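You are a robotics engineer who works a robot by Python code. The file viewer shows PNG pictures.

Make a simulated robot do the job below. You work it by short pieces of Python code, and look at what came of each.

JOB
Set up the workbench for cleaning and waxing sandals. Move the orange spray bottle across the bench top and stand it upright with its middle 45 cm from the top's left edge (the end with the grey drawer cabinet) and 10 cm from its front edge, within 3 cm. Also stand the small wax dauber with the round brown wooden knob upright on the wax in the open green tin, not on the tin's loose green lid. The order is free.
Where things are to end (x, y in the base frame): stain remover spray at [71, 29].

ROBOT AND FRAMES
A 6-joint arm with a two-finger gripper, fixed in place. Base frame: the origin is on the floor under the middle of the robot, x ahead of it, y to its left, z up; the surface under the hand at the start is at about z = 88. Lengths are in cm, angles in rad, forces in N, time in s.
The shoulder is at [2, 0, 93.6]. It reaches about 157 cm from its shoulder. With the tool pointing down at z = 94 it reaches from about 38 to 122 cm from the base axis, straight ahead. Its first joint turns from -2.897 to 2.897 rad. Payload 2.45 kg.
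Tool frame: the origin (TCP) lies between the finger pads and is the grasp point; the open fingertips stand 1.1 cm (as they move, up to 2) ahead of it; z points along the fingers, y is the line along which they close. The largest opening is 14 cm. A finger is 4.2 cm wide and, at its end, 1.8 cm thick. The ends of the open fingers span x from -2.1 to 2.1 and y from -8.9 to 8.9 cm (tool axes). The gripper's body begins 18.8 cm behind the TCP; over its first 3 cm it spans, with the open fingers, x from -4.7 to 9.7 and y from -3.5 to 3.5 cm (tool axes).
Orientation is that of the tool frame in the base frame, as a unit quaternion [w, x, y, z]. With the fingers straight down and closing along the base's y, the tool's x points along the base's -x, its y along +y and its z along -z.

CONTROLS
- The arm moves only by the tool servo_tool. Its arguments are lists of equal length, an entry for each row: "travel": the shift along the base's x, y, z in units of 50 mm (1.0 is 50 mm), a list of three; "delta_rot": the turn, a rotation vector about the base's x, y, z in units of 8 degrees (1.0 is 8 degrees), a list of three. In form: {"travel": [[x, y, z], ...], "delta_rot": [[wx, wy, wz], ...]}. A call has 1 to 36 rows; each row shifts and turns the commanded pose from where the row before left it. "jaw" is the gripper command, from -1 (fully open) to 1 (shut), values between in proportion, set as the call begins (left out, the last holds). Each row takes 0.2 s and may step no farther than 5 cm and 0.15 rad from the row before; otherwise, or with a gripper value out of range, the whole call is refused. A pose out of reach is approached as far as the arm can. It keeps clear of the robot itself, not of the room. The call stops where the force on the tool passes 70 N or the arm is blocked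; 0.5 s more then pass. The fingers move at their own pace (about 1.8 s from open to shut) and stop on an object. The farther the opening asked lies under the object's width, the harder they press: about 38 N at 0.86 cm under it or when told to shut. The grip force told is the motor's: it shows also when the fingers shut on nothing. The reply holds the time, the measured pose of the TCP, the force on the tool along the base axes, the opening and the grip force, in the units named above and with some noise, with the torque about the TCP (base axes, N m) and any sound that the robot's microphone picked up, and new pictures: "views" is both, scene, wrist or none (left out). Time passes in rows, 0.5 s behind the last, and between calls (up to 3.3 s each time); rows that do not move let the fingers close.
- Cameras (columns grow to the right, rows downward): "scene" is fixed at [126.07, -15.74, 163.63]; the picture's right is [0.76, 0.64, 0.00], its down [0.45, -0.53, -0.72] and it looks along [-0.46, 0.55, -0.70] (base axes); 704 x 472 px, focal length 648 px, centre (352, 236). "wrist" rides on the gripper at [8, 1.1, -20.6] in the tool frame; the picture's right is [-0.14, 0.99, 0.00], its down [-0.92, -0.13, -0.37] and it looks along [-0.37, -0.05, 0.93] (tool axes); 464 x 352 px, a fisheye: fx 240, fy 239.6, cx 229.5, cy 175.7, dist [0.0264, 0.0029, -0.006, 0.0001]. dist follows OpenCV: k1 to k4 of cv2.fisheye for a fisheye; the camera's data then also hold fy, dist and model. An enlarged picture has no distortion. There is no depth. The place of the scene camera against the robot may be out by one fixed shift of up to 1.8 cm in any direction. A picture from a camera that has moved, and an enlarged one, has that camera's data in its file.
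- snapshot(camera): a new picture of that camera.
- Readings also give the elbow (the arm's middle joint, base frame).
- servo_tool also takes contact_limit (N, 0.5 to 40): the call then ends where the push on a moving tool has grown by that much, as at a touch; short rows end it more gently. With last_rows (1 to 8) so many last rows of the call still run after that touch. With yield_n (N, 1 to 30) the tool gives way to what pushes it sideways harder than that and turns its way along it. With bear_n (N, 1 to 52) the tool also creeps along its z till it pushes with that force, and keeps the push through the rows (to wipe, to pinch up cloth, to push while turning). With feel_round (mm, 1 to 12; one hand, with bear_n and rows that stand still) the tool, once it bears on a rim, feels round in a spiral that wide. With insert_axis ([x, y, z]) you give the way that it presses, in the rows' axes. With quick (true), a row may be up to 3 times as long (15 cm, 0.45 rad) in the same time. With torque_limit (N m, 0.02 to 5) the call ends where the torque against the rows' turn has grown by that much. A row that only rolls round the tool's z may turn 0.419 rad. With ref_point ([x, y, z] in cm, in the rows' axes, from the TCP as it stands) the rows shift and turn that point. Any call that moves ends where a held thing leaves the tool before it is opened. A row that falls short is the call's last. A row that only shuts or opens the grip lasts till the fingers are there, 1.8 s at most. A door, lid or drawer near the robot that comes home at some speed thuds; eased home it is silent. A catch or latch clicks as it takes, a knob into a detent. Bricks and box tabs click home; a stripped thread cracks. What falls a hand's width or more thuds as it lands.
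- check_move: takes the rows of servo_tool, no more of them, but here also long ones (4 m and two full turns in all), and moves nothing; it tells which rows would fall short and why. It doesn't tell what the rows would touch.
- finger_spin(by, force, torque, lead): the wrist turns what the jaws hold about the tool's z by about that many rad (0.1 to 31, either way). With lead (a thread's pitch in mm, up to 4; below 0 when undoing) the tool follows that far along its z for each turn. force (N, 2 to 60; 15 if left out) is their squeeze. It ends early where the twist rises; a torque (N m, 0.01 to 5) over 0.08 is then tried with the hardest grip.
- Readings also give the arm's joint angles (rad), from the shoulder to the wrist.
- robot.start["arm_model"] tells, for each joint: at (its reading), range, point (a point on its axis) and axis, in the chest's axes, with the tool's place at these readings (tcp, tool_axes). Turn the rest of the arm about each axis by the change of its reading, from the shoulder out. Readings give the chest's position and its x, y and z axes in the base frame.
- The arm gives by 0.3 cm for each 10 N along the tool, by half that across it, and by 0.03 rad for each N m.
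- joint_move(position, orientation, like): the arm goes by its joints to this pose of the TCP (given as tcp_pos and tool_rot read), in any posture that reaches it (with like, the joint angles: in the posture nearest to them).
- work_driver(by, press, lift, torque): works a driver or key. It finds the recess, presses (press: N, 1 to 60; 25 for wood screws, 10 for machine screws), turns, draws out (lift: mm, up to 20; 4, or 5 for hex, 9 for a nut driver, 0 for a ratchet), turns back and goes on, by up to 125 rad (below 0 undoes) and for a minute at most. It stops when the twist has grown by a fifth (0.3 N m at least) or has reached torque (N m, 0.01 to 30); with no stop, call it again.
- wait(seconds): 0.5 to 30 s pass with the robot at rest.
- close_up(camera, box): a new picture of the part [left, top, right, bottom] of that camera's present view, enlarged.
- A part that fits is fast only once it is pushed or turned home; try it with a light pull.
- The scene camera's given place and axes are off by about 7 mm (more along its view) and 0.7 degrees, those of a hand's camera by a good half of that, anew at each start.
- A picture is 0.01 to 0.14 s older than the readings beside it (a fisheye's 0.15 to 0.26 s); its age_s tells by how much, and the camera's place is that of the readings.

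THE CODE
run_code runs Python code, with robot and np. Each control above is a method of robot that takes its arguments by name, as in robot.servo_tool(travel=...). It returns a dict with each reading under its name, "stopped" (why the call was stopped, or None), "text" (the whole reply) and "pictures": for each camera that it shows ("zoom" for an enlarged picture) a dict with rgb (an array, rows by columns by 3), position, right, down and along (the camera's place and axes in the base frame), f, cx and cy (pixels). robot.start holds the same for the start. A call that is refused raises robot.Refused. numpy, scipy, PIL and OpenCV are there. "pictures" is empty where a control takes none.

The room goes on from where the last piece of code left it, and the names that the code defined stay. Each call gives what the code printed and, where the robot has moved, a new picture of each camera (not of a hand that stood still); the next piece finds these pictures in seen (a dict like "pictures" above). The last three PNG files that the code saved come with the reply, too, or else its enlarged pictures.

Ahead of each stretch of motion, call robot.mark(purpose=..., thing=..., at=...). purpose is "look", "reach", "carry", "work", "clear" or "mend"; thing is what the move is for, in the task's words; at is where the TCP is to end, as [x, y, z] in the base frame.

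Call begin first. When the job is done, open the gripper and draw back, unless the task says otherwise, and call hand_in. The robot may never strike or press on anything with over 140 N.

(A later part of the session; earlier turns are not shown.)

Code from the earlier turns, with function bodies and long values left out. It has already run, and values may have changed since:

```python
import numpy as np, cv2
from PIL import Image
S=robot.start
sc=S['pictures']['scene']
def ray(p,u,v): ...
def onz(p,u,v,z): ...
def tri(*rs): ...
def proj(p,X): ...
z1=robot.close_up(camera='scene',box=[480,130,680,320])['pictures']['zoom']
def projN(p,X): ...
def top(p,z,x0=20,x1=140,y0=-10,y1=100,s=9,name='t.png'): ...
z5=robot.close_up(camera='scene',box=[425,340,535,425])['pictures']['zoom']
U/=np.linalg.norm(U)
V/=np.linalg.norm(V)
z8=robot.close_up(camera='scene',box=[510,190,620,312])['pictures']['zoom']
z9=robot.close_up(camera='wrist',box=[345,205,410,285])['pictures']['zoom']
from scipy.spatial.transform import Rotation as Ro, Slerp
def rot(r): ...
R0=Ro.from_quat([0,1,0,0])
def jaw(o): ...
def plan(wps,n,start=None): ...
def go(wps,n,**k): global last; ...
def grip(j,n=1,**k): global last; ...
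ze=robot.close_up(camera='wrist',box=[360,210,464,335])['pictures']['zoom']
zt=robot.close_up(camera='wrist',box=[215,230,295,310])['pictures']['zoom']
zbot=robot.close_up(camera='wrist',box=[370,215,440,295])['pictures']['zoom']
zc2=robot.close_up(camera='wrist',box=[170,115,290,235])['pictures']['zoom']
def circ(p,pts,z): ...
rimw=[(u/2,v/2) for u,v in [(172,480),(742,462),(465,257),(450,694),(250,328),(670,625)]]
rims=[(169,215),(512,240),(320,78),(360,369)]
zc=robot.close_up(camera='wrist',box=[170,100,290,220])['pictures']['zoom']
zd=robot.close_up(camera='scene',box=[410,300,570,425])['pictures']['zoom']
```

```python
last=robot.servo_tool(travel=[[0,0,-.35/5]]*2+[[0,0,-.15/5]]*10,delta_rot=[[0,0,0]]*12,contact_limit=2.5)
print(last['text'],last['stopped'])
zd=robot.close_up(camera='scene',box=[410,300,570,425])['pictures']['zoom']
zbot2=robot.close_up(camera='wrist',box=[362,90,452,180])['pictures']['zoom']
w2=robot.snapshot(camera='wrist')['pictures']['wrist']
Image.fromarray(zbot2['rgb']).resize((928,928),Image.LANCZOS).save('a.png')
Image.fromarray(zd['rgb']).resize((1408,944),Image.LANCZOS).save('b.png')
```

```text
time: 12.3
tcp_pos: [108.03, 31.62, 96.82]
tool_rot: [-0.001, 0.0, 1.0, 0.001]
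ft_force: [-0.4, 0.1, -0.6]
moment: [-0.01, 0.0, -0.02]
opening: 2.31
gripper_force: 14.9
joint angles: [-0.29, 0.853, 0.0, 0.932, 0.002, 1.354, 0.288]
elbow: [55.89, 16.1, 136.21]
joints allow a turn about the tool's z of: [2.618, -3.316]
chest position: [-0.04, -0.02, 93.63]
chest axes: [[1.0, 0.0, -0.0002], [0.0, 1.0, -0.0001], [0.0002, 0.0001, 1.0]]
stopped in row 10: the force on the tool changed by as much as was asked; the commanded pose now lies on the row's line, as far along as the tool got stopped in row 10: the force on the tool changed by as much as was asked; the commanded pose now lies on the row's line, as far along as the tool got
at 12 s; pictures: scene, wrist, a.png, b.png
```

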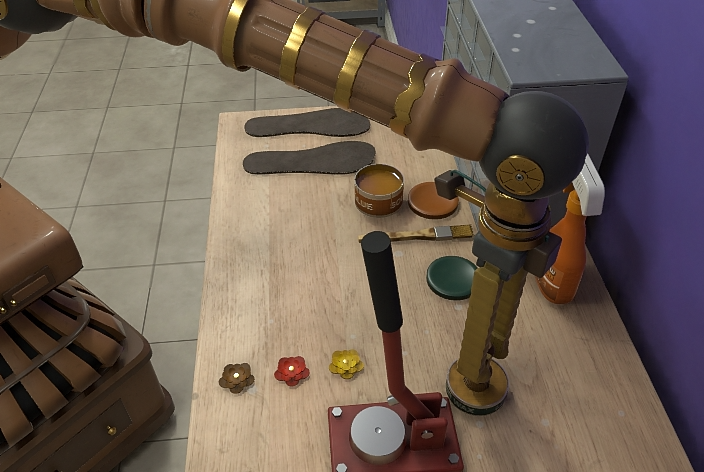

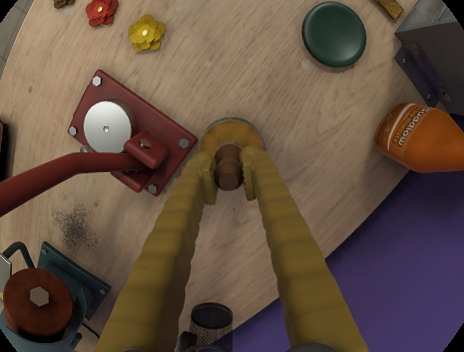

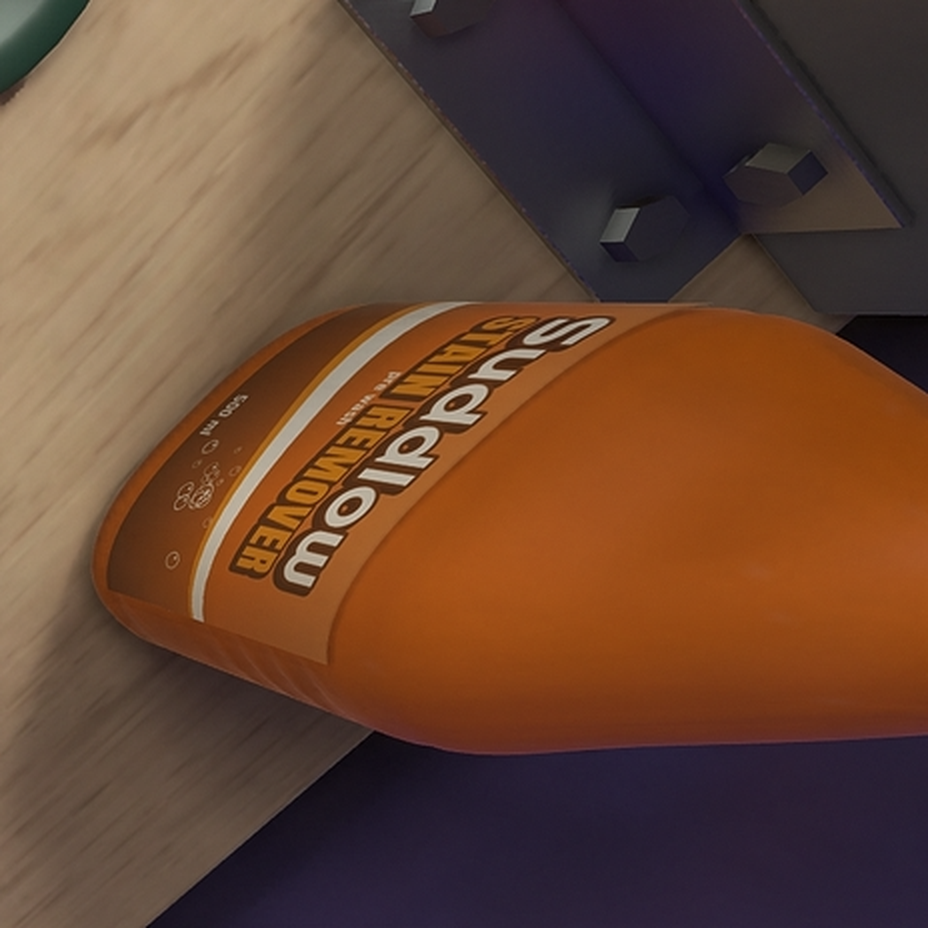

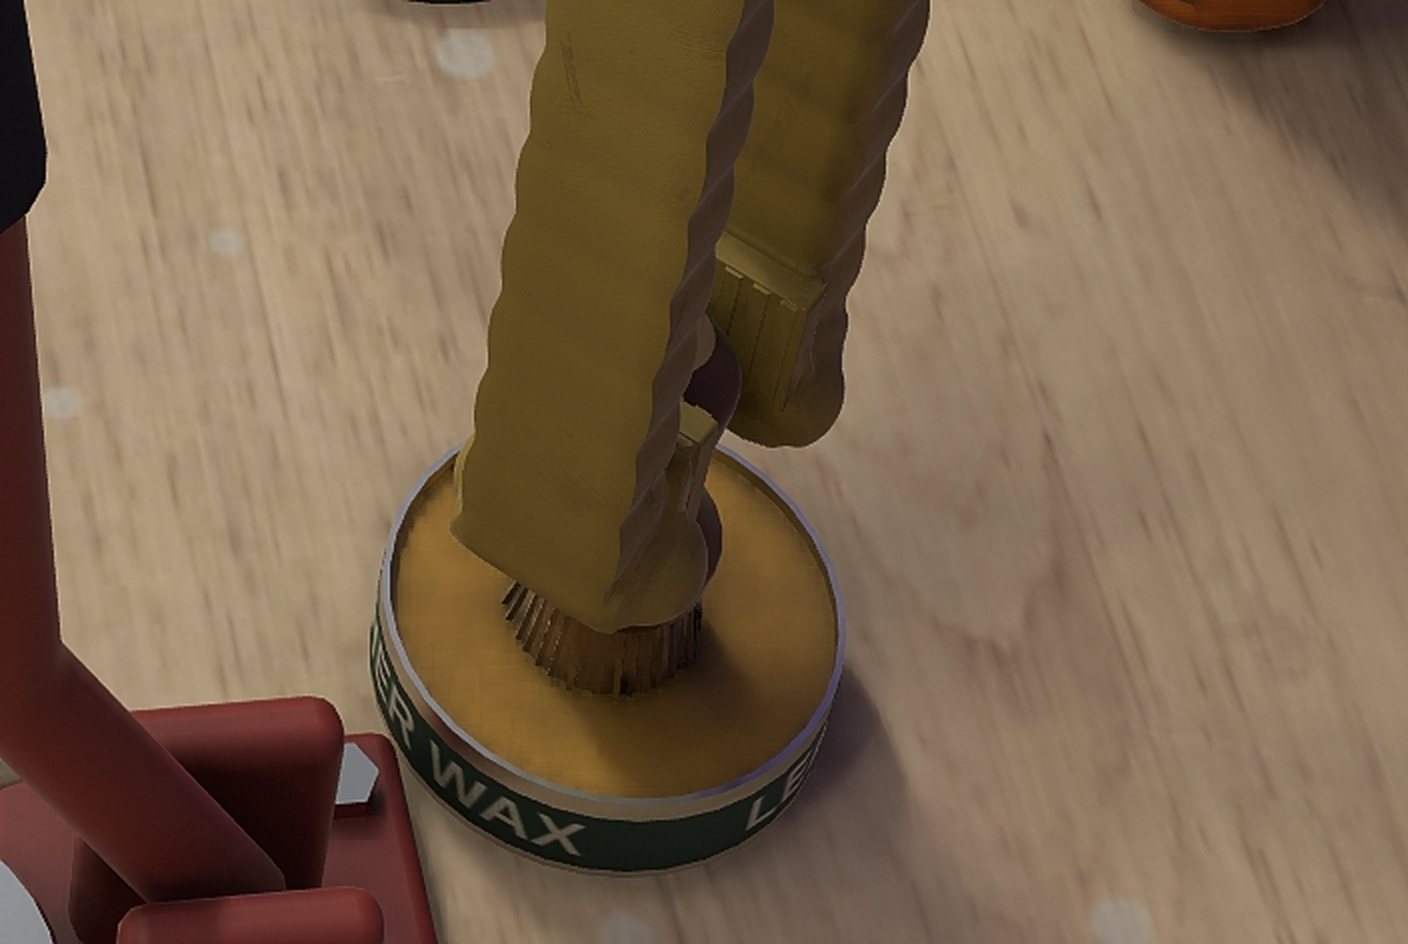

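```python
from scipy.optimize import least_squares
edges=[(z8,(495,530)),(z8,(520,440)),(z8,(810,730)),(z8,(845,630)),(z9,(200,198)),(zbot,(150,420)),(zbot,(270,555)),(zbot,(480,180)),(zbot,(660,300)),(zbot2,(450,302)),(zbot2,(650,303)),(zbot2,(200,664)),(zbot2,(330,714)),(ze,(270,110)),(ze,(385,67))]
L=[]
for p,(u,v) in edges:
    o,d=ray(p,u/2,v/2);n=np.array([-d[1],d[0]]);n/=np.linalg.norm(n);L.append((o[:2],n))
for e in (2,2.5,3):
    q=e/(e-1)
    def res(x):
        c=x[:2];ua=np.array([np.cos(x[4]),np.sin(x[4])]);va=np.array([-ua[1],ua[0]])
        return [abs((c-o)@n)-((abs(x[2]*n@ua))**q+(abs(x[3]*n@va))**q)**(1/q) for o,n in L]+[(x[4]+np.pi/4)*.3]
    r=least_squares(res,[106.6,54.8,4.2,2.6,-np.pi/4]);print(e,r.x[:4],np.degrees(r.x[4]),r.fun)
def t3(*a): return tri(*[ray(p,u/2,v/2) for p,u,v in a])
print('label top right',t3((z8,697,640),(zbot2,328,664)))
print('label bot right',t3((z8,626,855),(zbot2,108,591)))
print('bubble',t3((z8,596,764),(zbot2,172,559),(zbot,146,373)))
print('bubble2',t3((z8,517,716),(zbot2,210,446),(zbot,184,253)))
print('bracket corner',t3((zbot,610,118),(z9,301,128)),t3((zbot,884,108),(zbot2,908,226)))
print('seam',t3((z9,790,783),(z1,794,110)),t3((ze,775,346),(z1,794,110)),t3((ze,603,402),(z1,876,278)))
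c0=np.array([*r.x[:2],0])
# side profile of the bottle from the frontal view
for u,v in [(385,115),(690,323),(760,365),(810,410),(870,500),(80,345),(300,582),(350,640),(400,680),(550,755)]:
    o,d=ray(zbot,u/2,v/2);t=((c0-o)@V)/(d@V);X=o+t*d;print(round((X-c0)@U,2),round(X[2],2))
for nm,X in [('cabfoot',onz(z8,60/2,411/2,88.3)),('cabback',onz(zbot2,815/2,315/2,88.3)),('back edge',onz(zbot2,200/2,880/2,88.3)),('back edge',onz(z8,1100/2,920/2,88.3))]: print(nm,X,(X-c0)@U,(X-c0)@V)
```

```text
2 [107.16  54.59   4.05   2.74] -36.39844260710244 [ 0.05  0.07 -0.02 -0.05 -0.04 -0.16 -0.1   0.08  0.08 -0.11 -0.08  0.09
  0.06  0.15 -0.01  0.05]
2.5 [107.16  54.62   4.     3.01] -54.10226183488066 [ 0.04  0.06 -0.03 -0.06 -0.09 -0.19 -0.13  0.08  0.09 -0.09 -0.06  0.14
  0.11  0.13 -0.   -0.05]
3 [107.16  54.61   3.87   3.17] -65.52388701695848 [ 0.04  0.06 -0.02 -0.05 -0.05 -0.17 -0.11  0.08  0.08 -0.1  -0.08  0.1
  0.07  0.15 -0.01 -0.11]
label top right (array([109.01,  50.96,  96.25]), [np.float64(0.11), np.float64(0.11)])
label bot right (array([109.07,  50.92,  90.26]), [np.float64(0.11), np.float64(0.11)])
bubble (array([107.97,  51.12,  91.9 ]), [np.float64(0.13), np.float64(0.1), np.float64(0.06)])
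bubble2 (array([105.93,  52.38,  90.76]), [np.float64(0.18), np.float64(0.13), np.float64(0.08)])
bracket corner (array([105.22,  62.6 ,  89.08]), [np.float64(0.13), np.float64(0.13)]) (array([103.45,  64.85,  91.5 ]), [np.float64(0.06), np.float64(0.06)])
seam (array([104.34,  57.45, 111.41]), [np.float64(0.17), np.float64(0.17)]) (array([104.31,  57.38, 111.4 ]), [np.float64(0.12), np.float64(0.12)]) (array([108.86,  53.05, 110.89]), [np.float64(0.24), np.float64(0.24)])
-4.17 89.22
-4.1 95.48
-4.16 96.54
-4.01 97.4
-3.4 98.74
3.87 89.11
3.83 95.43
3.88 96.62
3.71 97.5
2.76 99.37
cabfoot [93.56 55.97 88.3 ] -10.638783006911426 -8.58354554320826
cabback [105.51  67.29  88.3 ] -10.092170269035117 7.864894896182869
back edge [118.11  55.72  88.3 ] 7.014151899240481 8.485645556884915
back edge [116.36  56.97  88.3 ] 4.883904939648318 8.149882791743504
at 12 s; pictures: none, as the robot has not moved
```

```python
def RG(yaw,tilt): return Ro.from_euler('z',yaw,degrees=True)*Ro.from_euler('y',-(90-tilt),degrees=True)*R0
Rb=RG(46.3,35);A=Rb.as_matrix()[:,2];print(Rb.as_matrix())
B=np.array([107.15,54.6,95.3]);G=B+0.8*A;PRE=G-10*A
up=np.array([107.6,32.4,103.5])
Pl=np.array([71,29,95.3])+0.8*A
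AM=S['arm_model'];CH=np.array(S['chest position'])
def fk(q):
    R=np.eye(3);t=np.zeros(3);pts=[]
    for i in range(7):
        ax=np.array(AM['axis'][i]);p=np.array(AM['point'][i]);pts.append(R@p+t+CH)
        if np.linalg.norm(ax)>.5:
            Ri=Ro.from_rotvec(ax*(q[i]-AM['at'][i])).as_matrix();t=t+R@(p-Ri@p);R=R@Ri
    return R@np.array(AM['tcp'])+t+CH,R@np.array(AM['tool_axes']).T,pts
def ik(p,r,q0):
    def f(q):
        a,b,_=fk(q);return np.r_[a-p,30*(Ro.from_matrix(b)*r.inv()).as_rotvec(),q[2]]
    return least_squares(f,q0).x
q=np.array(last['joint angles']);allrows={'travel':[],'delta_rot':[]}
mid=Slerp([0,1],Ro.concatenate([R0,Rb]))(.7)
segs=[([(up,R0)],2),([([101.5,43.5,105],mid),(PRE,Rb)],12),([(G,Rb)],3),([(G+[-1,-1,4],Rb),(G-14*V+[0,0,7],Rb),(Pl+[2.5,1.5,5],Rb),(Pl,Rb)],16)]
st=(last['tcp_pos'],rot(last))
for w,n in segs:
    rows,pp,rr=plan(w,n,st);st=w[-1]
    for k in rows:allrows[k]+=rows[k]
    print('--',np.linalg.norm(rows['travel'],axis=1).max()*5,np.linalg.norm(rows['delta_rot'],axis=1).max()*np.radians(8))
    for p,r in zip(pp[1:],rr[1:]):
        q=ik(p,r,q);fl=p+r.apply([-2.1,7.7,1.6])-B;fr=p+r.apply([2.1,-7.7,1.6]);cam=p+r.apply([10.5,1,-19])
        print(p,q,'Lf uv',round(fl@U,1),round(fl@V,1),'Rf',fr,'cam',cam,'wrist',fk(q)[2][5])
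print(robot.check_move(**allrows)['text'])
```

```text
[[-0.4  -0.72  0.57]
 [-0.41  0.69  0.59]
 [-0.82 -0.   -0.57]]
-- 3.369558576431047 0.0014142126195651854
[107.81  32.01 100.16] [-0.29  0.85 -0.    0.89  0.    1.41  0.29] Lf uv 12.4 -8.7 Rf [105.71  24.31  98.55] cam [ 97.33  32.99 119.17] wrist [107.85  31.97 132.16]
[107.6  32.4 103.5] [-0.3   0.84  0.    0.84  0.    1.46  0.3 ] Lf uv 12.0 -8.5 Rf [105.5  24.7 101.9] cam [ 97.1  33.4 122.5] wrist [107.6  32.4 135.5]
-- 2.504943807090716 0.12511574879570042
[107.19  32.76 103.66] [-0.3   0.82 -0.    0.89  0.    1.41  0.28] Lf uv 11.3 -8.6 Rf [105.28  25.04 101.94] cam [ 96.23  33.36 122.42] wrist [106.44  32.43 135.65]
[106.13  33.78 104.05] [-0.31  0.76  0.    1.    0.01  1.29  0.23] Lf uv 9.5 -8.8 Rf [104.75  26.03 102.  ] cam [ 93.97  33.25 122.05] wrist [103.34  32.47 135.9 ]
[104.82  35.23 104.44] [-0.32  0.69  0.    1.13  0.03  1.13  0.16] Lf uv 7.1 -8.9 Rf [104.21  27.49 102.01] cam [ 91.22  33.1  121.25] wrist [ 99.38  32.41 135.85]
[103.67  36.79 104.71] [-0.33  0.63  0.    1.24  0.06  0.98  0.08] Lf uv 4.8 -8.9 Rf [103.88  29.14 101.96] cam [ 88.81  32.96 120.1 ] wrist [ 95.66  32.25 135.36]
[102.75  38.41 104.88] [-0.34  0.59 -0.    1.34  0.11  0.83 -0.02] Lf uv 2.5 -8.8 Rf [103.79  30.92 101.89] cam [ 86.9   32.85 118.67] wrist [ 92.38  31.99 134.46]
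[102.06  40.08 104.97] [-0.35  0.55  0.    1.43  0.18  0.69 -0.14] Lf uv 0.4 -8.6 Rf [103.95  32.82 101.82] cam [ 85.51  32.78 117.01] wrist [ 89.6   31.66 133.21]
[101.64  41.8  105.  ] [-0.35  0.53  0.    1.5   0.29  0.56 -0.31] Lf uv -1.5 -8.2 Rf [104.35  34.83 101.78] cam [ 84.68  32.8  115.18] wrist [ 87.37  31.29 131.64]
[101.5   43.55 105.  ] [-0.35  0.52 -0.    1.56  0.47  0.45 -0.55] Lf uv -3.2 -7.6 Rf [105.02  36.94 101.8 ] cam [ 84.44  32.9  113.23] wrist [ 85.73  30.89 129.8 ]
[101.52  45.38 104.24] [-0.35  0.52 -0.    1.61  0.78  0.37 -0.92] Lf uv -4.8 -6.9 Rf [105.81  39.19 101.15] cam [ 84.66  33.17 110.46] wrist [ 84.6   30.55 127.  ]
[101.64  47.24 102.56] [-0.35  0.54 -0.    1.66  1.21  0.33 -1.42] Lf uv -6.3 -6.1 Rf [106.63  41.5   99.66] cam [ 85.25  33.61 106.82] wrist [ 83.95  30.33 123.19]
[101.84  48.63 101.11] [-0.35  0.56  0.    1.68  1.53  0.35 -1.79] Lf uv -7.3 -5.4 Rf [107.31  43.26  98.39] cam [ 85.97  34.05 103.93] wrist [ 83.81  30.22 120.08]
[101.94  49.15 100.58] [-0.35  0.57  0.    1.69  1.64  0.37 -1.91] Lf uv -7.6 -5.1 Rf [107.58  43.91  97.94] cam [ 86.31  34.24 102.87] wrist [ 83.84  30.2  118.93]
-- 3.6602540378443935 0.0
[103.74  51.03  98.76] [-0.37  0.61  0.    1.65  1.65  0.36 -1.92] Lf uv -7.7 -2.5 Rf [109.38  45.79  96.12] cam [ 88.1   36.11 101.06] wrist [ 85.63  32.07 117.11]
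[105.81  53.2   96.66] [-0.38  0.66  0.    1.6   1.65  0.35 -1.91] Lf uv -7.7 0.4 Rf [111.45  47.95  94.02] cam [90.17 38.28 98.96] wrist [ 87.7   34.24 115.01]
[107.6   55.07  94.84] [-0.39  0.7  -0.    1.55  1.64  0.34 -1.9 ] Lf uv -7.8 3.0 Rf [113.24  49.83  92.2 ] cam [91.97 40.16 97.14] wrist [ 89.49  36.12 113.19]
-- 4.422061732386551 0.0
[107.49  54.96  95.7 ] [-0.39  0.69  0.    1.55  1.62  0.34 -1.87] Lf uv -7.8 2.9 Rf [113.13  49.72  93.06] cam [91.85 40.05 98.  ] wrist [ 89.38  36.01 114.05]
[107.01  54.48  97.96] [-0.39  0.67 -0.    1.55  1.55  0.34 -1.8 ] Lf uv -7.8 2.2 Rf [112.65  49.24  95.32] cam [ 91.37  39.56 100.26] wrist [ 88.9   35.52 116.31]
[105.83  53.26  99.58] [-0.38  0.64 -0.    1.58  1.54  0.35 -1.79] Lf uv -7.7 0.5 Rf [111.47  48.02  96.94] cam [ 90.19  38.34 101.88] wrist [ 87.72  34.3  117.93]
[103.47  50.68 100.8 ] [-0.36  0.59 -0.    1.64  1.58  0.36 -1.84] Lf uv -7.6 -3.0 Rf [109.11  45.43  98.17] cam [ 87.83  35.76 103.1 ] wrist [ 85.36  31.72 119.16]
[100.46  47.54 101.6 ] [-0.34  0.54  0.    1.73  1.64  0.38 -1.93] Lf uv -7.5 -7.3 Rf [106.1   42.3   98.96] cam [ 84.82  32.63 103.9 ] wrist [ 82.35  28.59 119.95]
[ 97.42  44.84 101.84] [-0.32  0.49  0.    1.81  1.71  0.4  -2.01] Lf uv -7.8 -11.4 Rf [103.06  39.6   99.2 ] cam [ 81.78  29.92 104.14] wrist [ 79.31  25.88 120.19]
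[ 94.21  42.53 101.8 ] [-0.31  0.45 -0.    1.88  1.77  0.41 -2.1 ] Lf uv -8.5 -15.3 Rf [99.85 37.29 99.17] cam [ 78.57  27.62 104.1 ] wrist [ 76.1   23.58 120.16]
[ 90.64  40.26 101.7 ] [-0.29  0.4   0.    1.97  1.84  0.43 -2.18] Lf uv -9.4 -19.4 Rf [96.28 35.02 99.06] cam [ 75.    25.35 104.  ] wrist [ 72.53  21.31 120.05]
[ 86.89  38.07 101.52] [-0.28  0.36 -0.    2.05  1.9   0.45 -2.26] Lf uv -10.5 -23.6 Rf [92.53 32.83 98.88] cam [ 71.26  23.16 103.82] wrist [ 68.78  19.12 119.87]
[ 83.17  36.02 101.26] [-0.26  0.32  0.    2.13  1.95  0.47 -2.33] Lf uv -11.7 -27.7 Rf [88.81 30.77 98.62] cam [ 67.54  21.1  103.55] wrist [ 65.07  17.06 119.61]
[ 79.67  34.13 100.9 ] [-0.25  0.28 -0.    2.2   1.99  0.5  -2.39] Lf uv -12.9 -31.5 Rf [85.31 28.89 98.27] cam [ 64.04  19.21 103.2 ] wrist [ 61.56  15.18 119.26]
[ 76.58  32.46 100.45] [-0.24  0.25 -0.    2.26  2.03  0.52 -2.44] Lf uv -13.9 -34.8 Rf [82.22 27.22 97.81] cam [ 60.94  17.55 102.74] wrist [ 58.47  13.51 118.8 ]
[74.13 31.08 99.89] [-0.22  0.22  0.    2.31  2.05  0.54 -2.48] Lf uv -14.7 -37.5 Rf [79.77 25.84 97.26] cam [ 58.49  16.16 102.19] wrist [ 56.02  12.13 118.25]
[72.58 30.15 97.95] [-0.21  0.23 -0.    2.36  2.11  0.57 -2.56] Lf uv -15.2 -39.3 Rf [78.22 24.91 95.32] cam [ 56.94  15.23 100.25] wrist [ 54.47  11.2  116.31]
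[71.73 29.64 95.63] [-0.2   0.26 -0.    2.39  2.18  0.6  -2.65] Lf uv -15.4 -40.3 Rf [77.37 24.4  92.99] cam [56.09 14.72 97.93] wrist [ 53.62  10.69 113.98]
[71.45 29.47 94.84] [-0.2   0.27  0.    2.4   2.2   0.61 -2.67] Lf uv -15.5 -40.6 Rf [77.09 24.23 92.2 ] cam [55.82 14.56 97.14] wrist [ 53.34  10.52 113.19]
every row is in reach
at 12 s; pictures: scene, wrist
```

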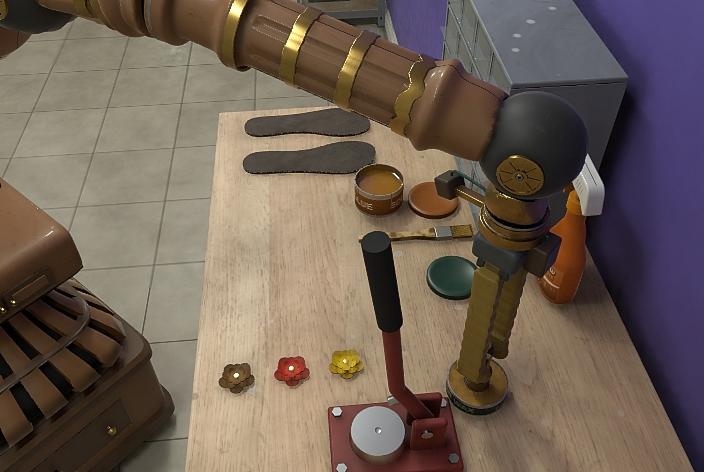

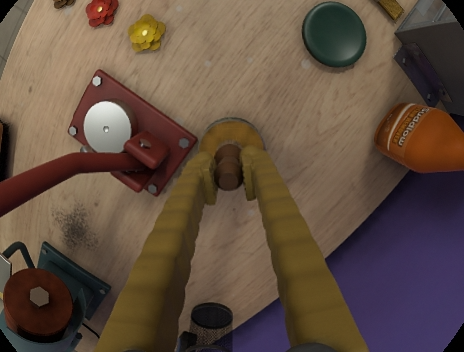

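```python
robot.mark(purpose='clear',thing='wax dauber',at=up.tolist())
grip(jaw(5.5))
go([([108.0,31.65,100.5],R0),(up,R0)],4,jaw=jaw(8.5))
robot.mark(purpose='reach',thing='orange spray bottle',at=G.round(1).tolist())
go([([101.5,43.5,105],mid),(PRE,Rb)],17,jaw=jaw(11.5))
zc=robot.close_up(camera='wrist',box=[125,70,335,280])['pictures']['zoom']
zd=robot.close_up(camera='scene',box=[380,130,660,425])['pictures']['zoom']
Image.fromarray(zc['rgb']).resize((928,928),Image.LANCZOS).save('a.png')
Image.fromarray(zd['rgb']).resize((1408,944),Image.LANCZOS).save('b.png')
```

```text
time: 13.5
tcp_pos: [108.04, 31.63, 96.77]
tool_rot: [-0.001, 0.0, 1.0, 0.001]
ft_force: [-0.7, -0.2, -0.1]
mean force: [0.05, -0.26, 0.08]
moment: [-0.01, 0.01, 0.01]
opening: 5.52
gripper_force: 0.1
joint angles: [-0.29, 0.853, 0.0, 0.932, 0.002, 1.354, 0.288]
elbow: [55.89, 16.1, 136.21]
joints allow a turn about the tool's z of: [2.618, -3.316]
chest position: [-0.04, -0.02, 93.63]
chest axes: [[1.0, 0.0, -0.0002], [0.0, 1.0, -0.0001], [0.0002, 0.0001, 1.0]]
time: 14.8
tcp_pos: [107.59, 32.42, 103.58]
tool_rot: [-0.001, 0.0, 1.0, 0.001]
ft_force: [0.5, -0.5, 0.1]
moment: [0.06, 0.0, 0.01]
opening: 8.51
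gripper_force: 0.1
joint angles: [-0.297, 0.838, 0.0, 0.841, 0.002, 1.461, 0.297]
elbow: [54.73, 16.15, 136.81]
joints allow a turn about the tool's z of: [2.618, -3.316]
chest position: [-0.04, -0.02, 93.63]
chest axes: [[1.0, 0.0, -0.0002], [0.0, 1.0, -0.0001], [0.0002, 0.0001, 1.0]] 
stopped None
time: 18.6
tcp_pos: [102.07, 49.13, 100.57]
tool_rot: [0.427, -0.347, 0.815, 0.18]
ft_force: [0.0, -0.4, 0.0]
moment: [0.02, -0.01, -0.02]
opening: 11.51
gripper_force: 0.0
joint angles: [-0.354, 0.567, 0.0, 1.691, 1.651, 0.367, -1.927]
elbow: [41.12, 14.24, 149.88]
joints allow a turn about the tool's z of: [4.887, -1.047]
chest position: [-0.04, -0.02, 93.63]
chest axes: [[1.0, 0.0, -0.0001], [0.0, 1.0, -0.0001], [0.0001, 0.0001, 1.0]] 
stopped None
at 19 s; pictures: scene, wrist, a.png, b.png
```

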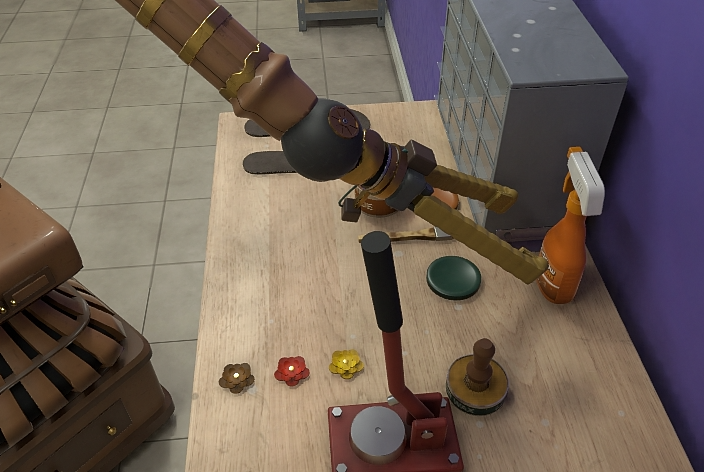

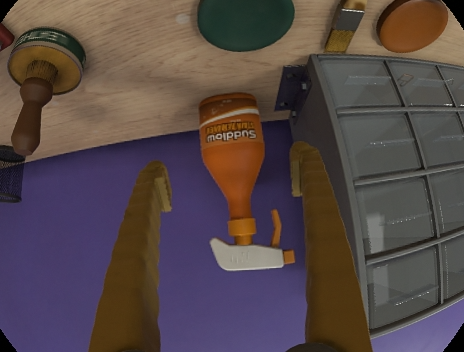

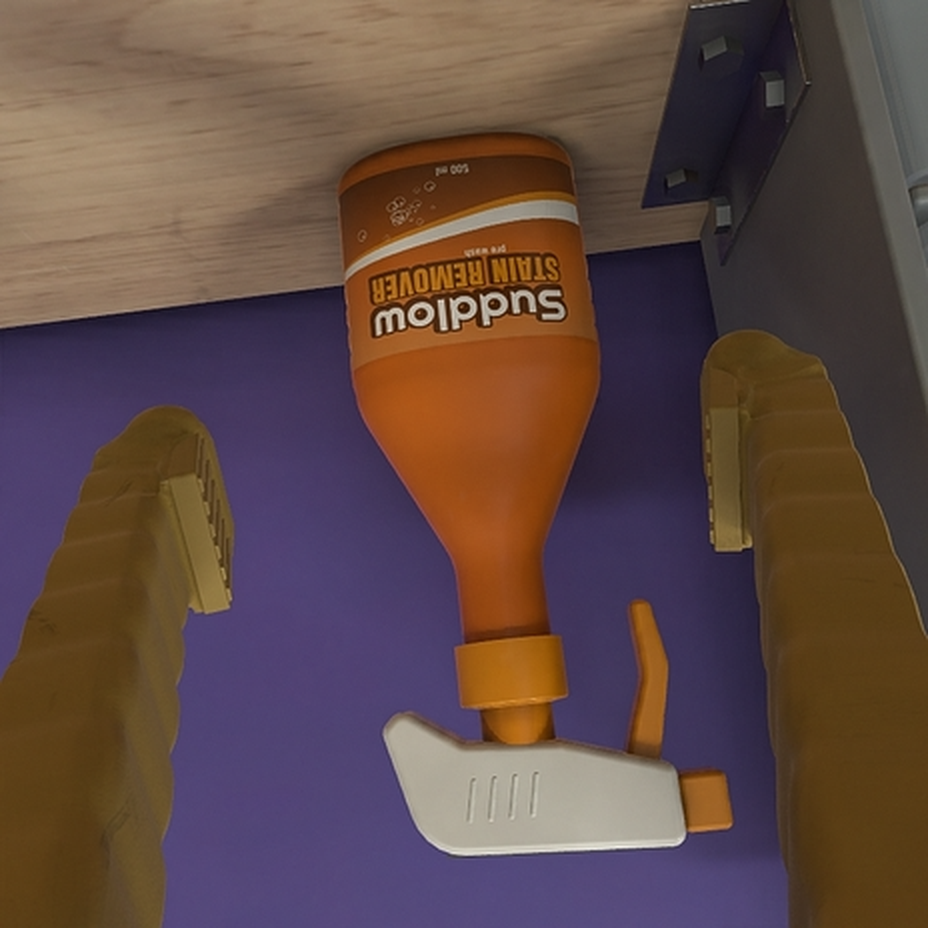

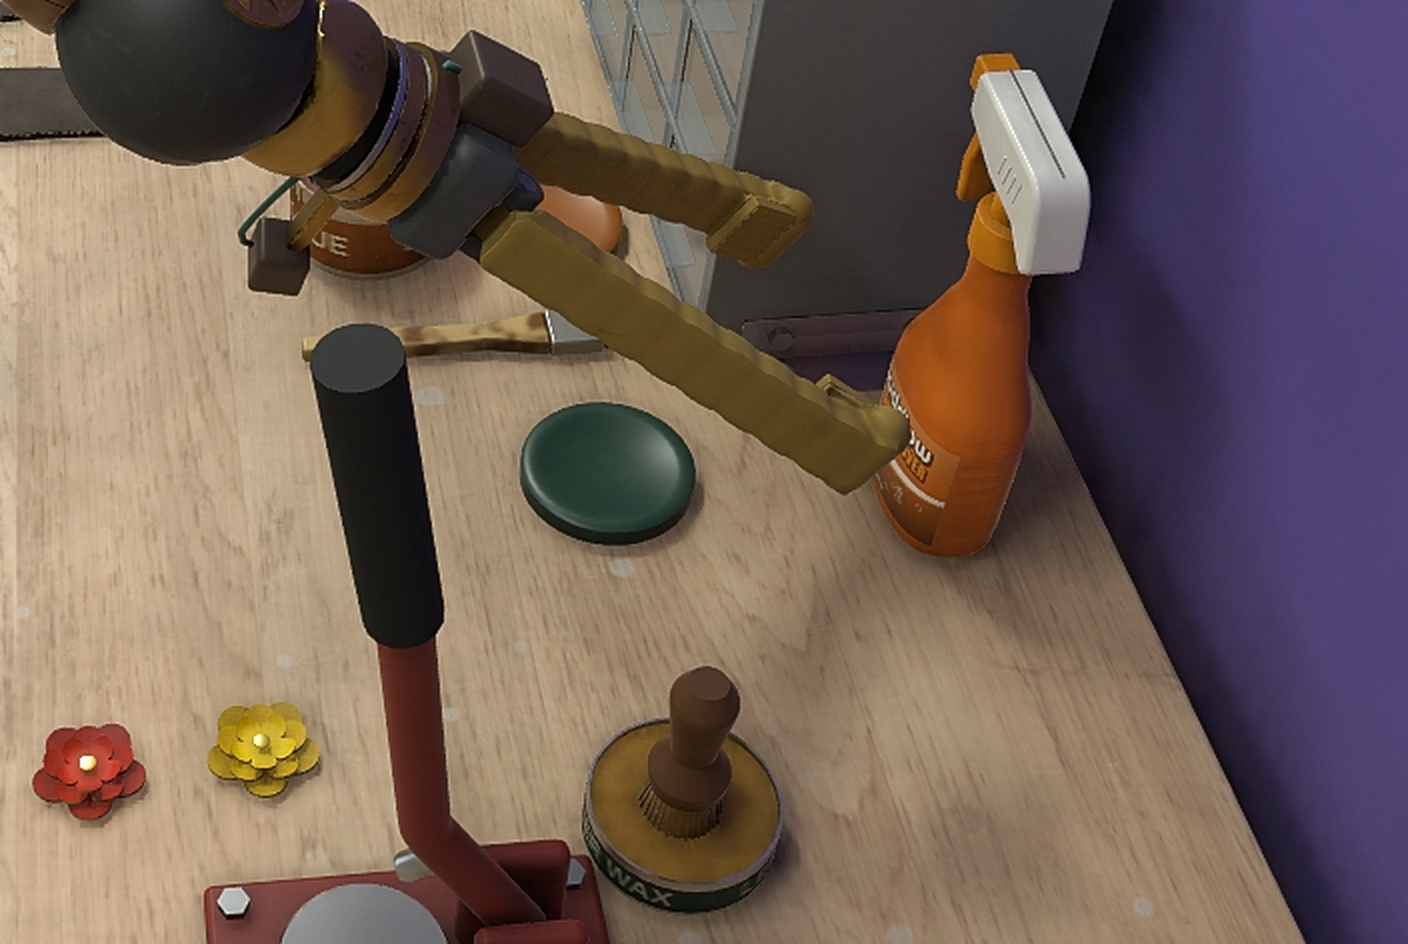

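```python
for u,v in [(339,195),(343,280),(352,365),(358,395),(573,165),(587,255),(598,345),(598,380),(455,648),(562,640)]:
    o,d=ray(zc,u/2,v/2);t=((B-o)@V)/(d@V);X=o+t*d;print(round((X-B)@U,2),round(X[2],2))
X=onz(zc,700/2,228/2,88.3);print((X-B)@U,(X-B)@V)
X=onz(seen['wrist'],308,55,88.3);print((X-B)@U,(X-B)@V)
print(t3((zc,362,235),(z8,596,764)),t3((zc,430,186),(z8,517,716)),t3((zc,362,235),(zbot2,172,559),(zbot,146,373)))
print(t3((zc,638,602),(zd,962,198)),t3((zc,638,602),(z1,714,308)))
```

```text
3.85 88.71
3.97 91.9
3.92 94.97
3.81 96.03
-4.29 88.77
-4.29 92.16
-4.2 95.36
-4.03 96.55
1.53 104.52
-1.76 104.65
-10.030021065380023 7.0823769105080885
-9.801909606589163 -8.491125491359945
(array([107.86,  51.22,  91.45]), [np.float64(0.12), np.float64(0.12)]) (array([105.79,  52.45,  90.34]), [np.float64(0.07), np.float64(0.07)]) (array([108.32,  51.55,  91.29]), [np.float64(0.21), np.float64(0.11), np.float64(0.21)])
(array([103.88,  57.36, 103.9 ]), [np.float64(0.14), np.float64(0.14)]) (array([103.85,  57.31, 103.9 ]), [np.float64(0.13), np.float64(0.13)])
at 19 s; pictures: none, as the robot has not moved
```

```python
B=np.array([107.15,54.6,94.4])-0.25*U+0.1*V;G=B+0.8*A
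robot.mark(purpose='reach',thing='orange spray bottle',at=G.round(1).tolist())
go([(G,Rb)],8)
zc=robot.close_up(camera='wrist',box=[125,70,335,280])['pictures']['zoom']
zd=robot.close_up(camera='scene',box=[480,190,640,325])['pictures']['zoom']
Image.fromarray(zc['rgb']).resize((928,928),Image.LANCZOS).save('a.png')
Image.fromarray(zd['rgb']).resize((1408,944),Image.LANCZOS).save('b.png')
```

```text
time: 20.7
tcp_pos: [107.48, 55.42, 93.95]
tool_rot: [0.425, -0.348, 0.816, 0.181]
ft_force: [-0.6, 0.1, -0.1]
moment: [0.02, 0.01, -0.02]
opening: 11.51
gripper_force: 0.0
joint angles: [-0.394, 0.707, 0.0, 1.555, 1.684, 0.337, -1.937]
elbow: [47.35, 19.04, 143.99]
joints allow a turn about the tool's z of: [4.887, -1.047]
chest position: [-0.04, -0.02, 93.63]
chest axes: [[1.0, 0.0, -0.0001], [0.0, 1.0, -0.0001], [0.0001, 0.0001, 1.0]] 
stopped None
at 21 s; pictures: scene, wrist, a.png, b.png
```

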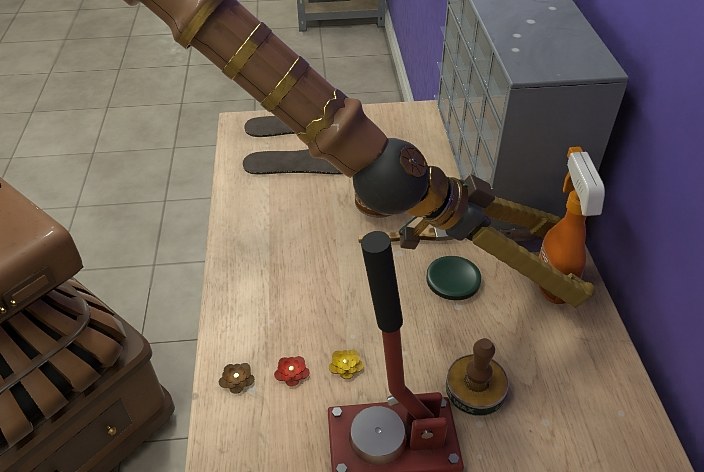

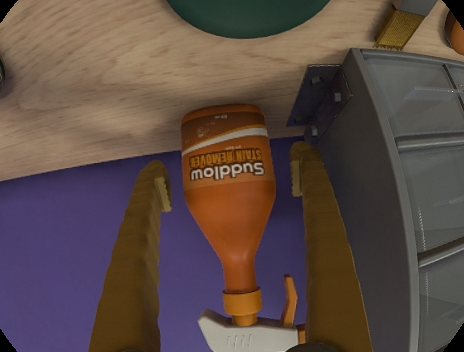

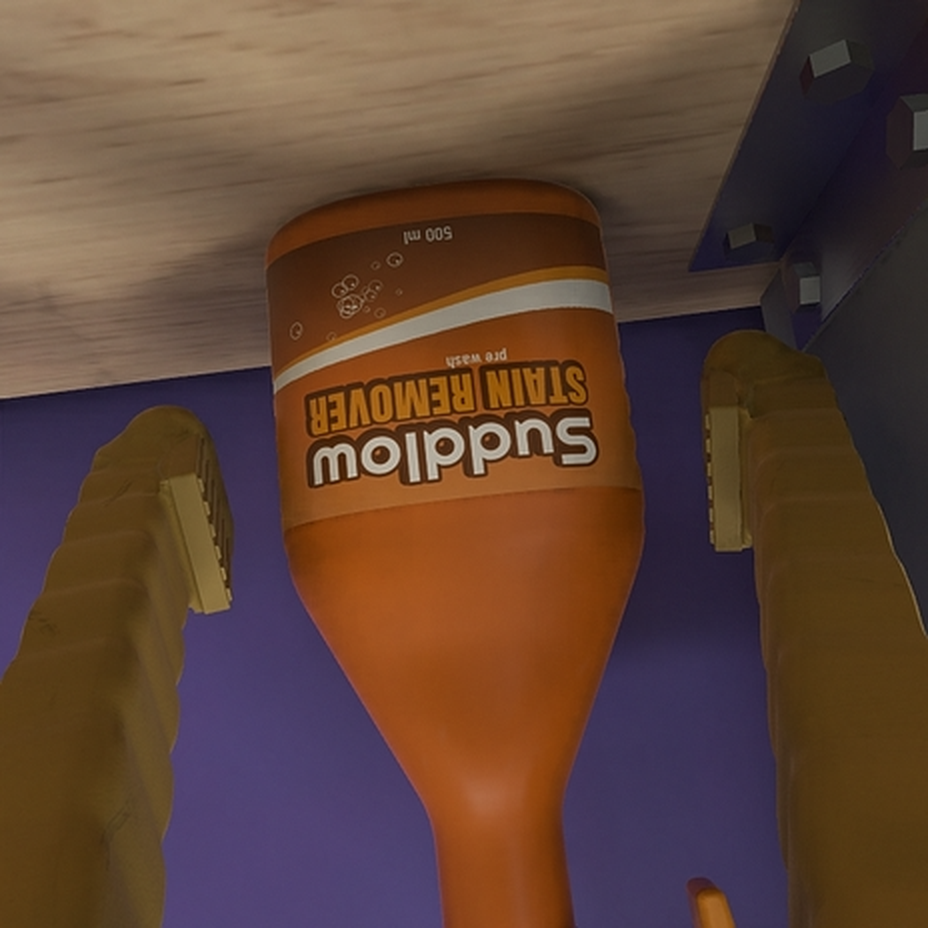

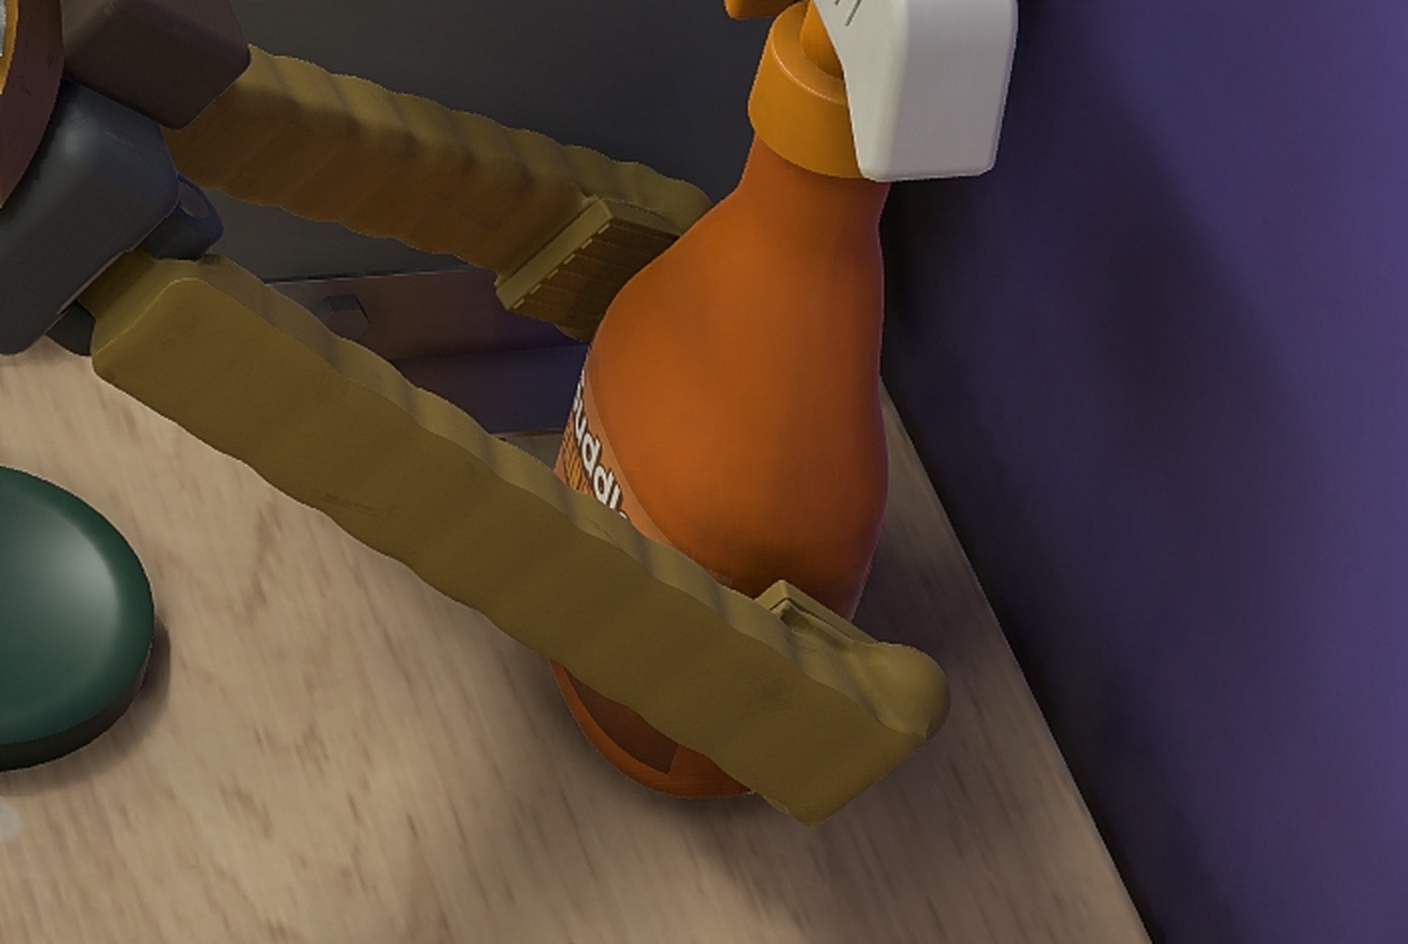

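```python
grip(jaw(7.1))
zc=robot.close_up(camera='wrist',box=[125,70,335,280])['pictures']['zoom']
zd=robot.close_up(camera='scene',box=[480,190,640,325])['pictures']['zoom']
Image.fromarray(zc['rgb']).resize((928,928),Image.LANCZOS).save('a.png')
Image.fromarray(zd['rgb']).resize((1408,944),Image.LANCZOS).save('b.png')
```

```text
time: 22.0
tcp_pos: [107.52, 55.44, 93.94]
tool_rot: [0.425, -0.349, 0.816, 0.182]
ft_force: [1.1, 0.1, 1.0]
mean force: [-0.02, -0.05, 0.08]
moment: [-0.01, -0.02, 0.04]
opening: 8.32
gripper_force: 35.4
joint angles: [-0.394, 0.707, 0.0, 1.555, 1.682, 0.337, -1.934]
elbow: [47.32, 19.0, 143.89]
joints allow a turn about the tool's z of: [4.887, -1.047]
chest position: [-0.04, -0.02, 93.63]
chest axes: [[1.0, 0.0, -0.0001], [0.0, 1.0, -0.0001], [0.0001, 0.0001, 1.0]]
at 22 s; pictures: scene, wrist, a.png, b.png
```

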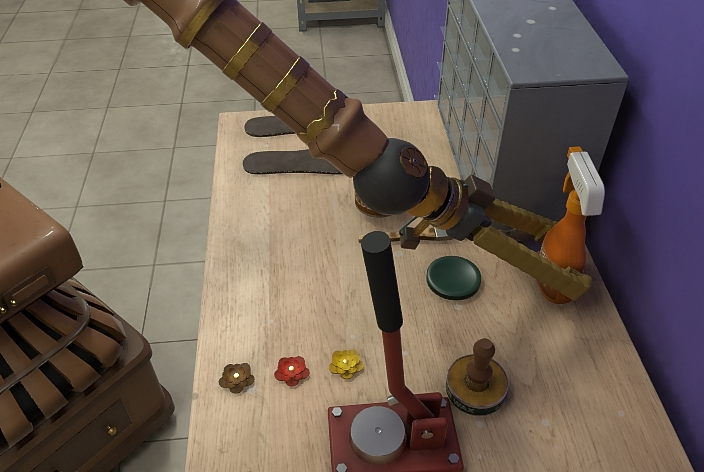

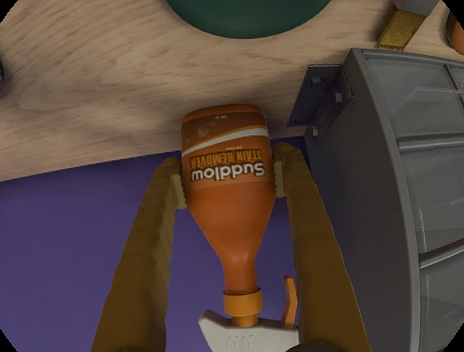

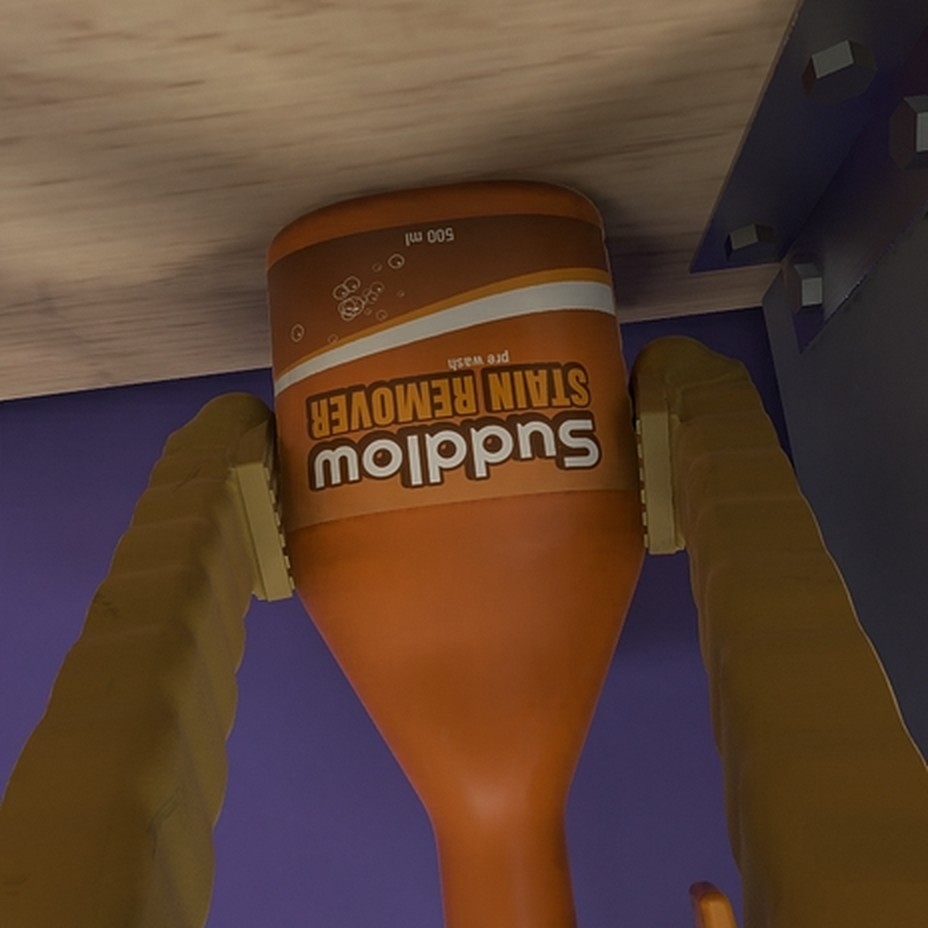

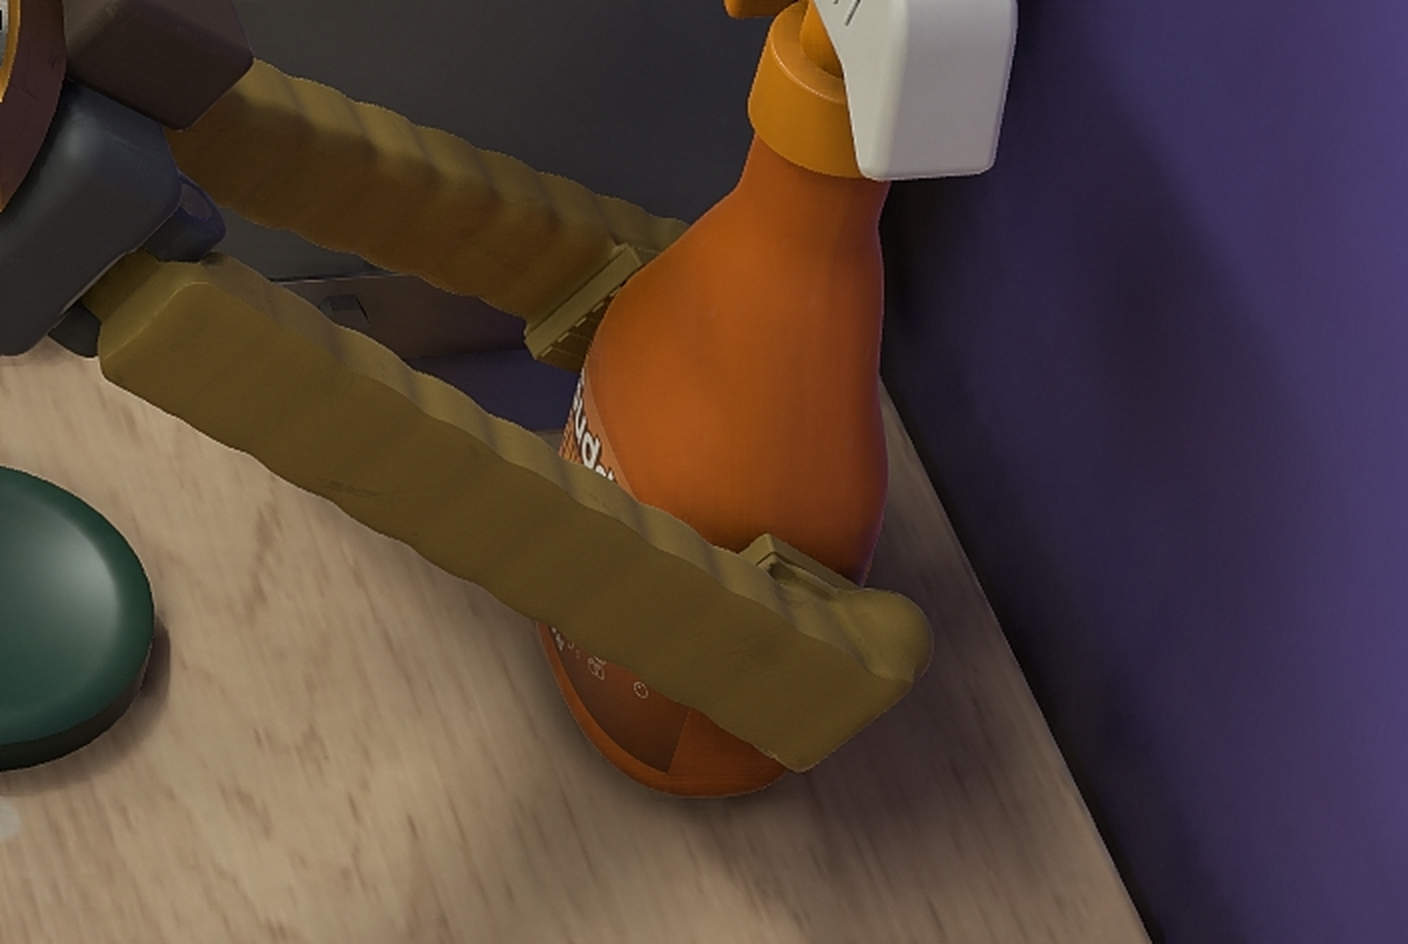

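```python
def edist(P,z=88.3):
    out=[]
    for a,b in [((231,112),(434,100.5)),((208,232),(186,468))]:
        a=onz(sc,*a,z)[:2];b=onz(sc,*b,z)[:2];d=(b-a)/np.linalg.norm(b-a);w=np.array(P[:2])-a;out.append(round(abs(d[0]*w[1]-d[1]*w[0]),1))
    return out
print('target from left, front',edist([71,29]))
G=np.array(last['tcp_pos']);off=G-B;Pl=np.array([71+off[0],29+off[1],G[2]])
robot.mark(purpose='carry',thing='orange spray bottle',at=Pl.round(1).tolist())
go([(G-0.8*V+[0,0,3.5],Rb),(G-14*V+[0,0,6.5],Rb),(Pl+[3,1.8,4.8],Rb),(Pl+[0,0,1.3],Rb)],24)
zc3=robot.close_up(camera='wrist',box=[125,70,335,280])['pictures']['zoom']
zd=robot.close_up(camera='scene',box=[150,100,370,300])['pictures']['zoom']
Image.fromarray(zc3['rgb']).resize((928,928),Image.LANCZOS).save('a.png')
Image.fromarray(zd['rgb']).resize((1408,944),Image.LANCZOS).save('b.png')
```

```text
target from left, front [np.float64(45.6), np.float64(10.0)]
time: 27.2
tcp_pos: [71.5, 29.63, 95.19]
tool_rot: [0.425, -0.348, 0.815, 0.182]
ft_force: [0.0, -0.1, -5.1]
moment: [0.01, 0.02, 0.02]
opening: 8.32
gripper_force: 38.1
joint angles: [-0.204, 0.258, 0.0, 2.4, 2.19, 0.607, -2.66]
elbow: [24.18, 4.46, 160.17]
joints allow a turn about the tool's z of: [5.585, -0.349]
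chest position: [-0.04, -0.02, 93.63]
chest axes: [[1.0, 0.0, -0.0001], [0.0, 1.0, -0.0001], [0.0001, 0.0001, 1.0]] 
stopped None
at 27 s; pictures: scene, wrist, a.png, b.png
```

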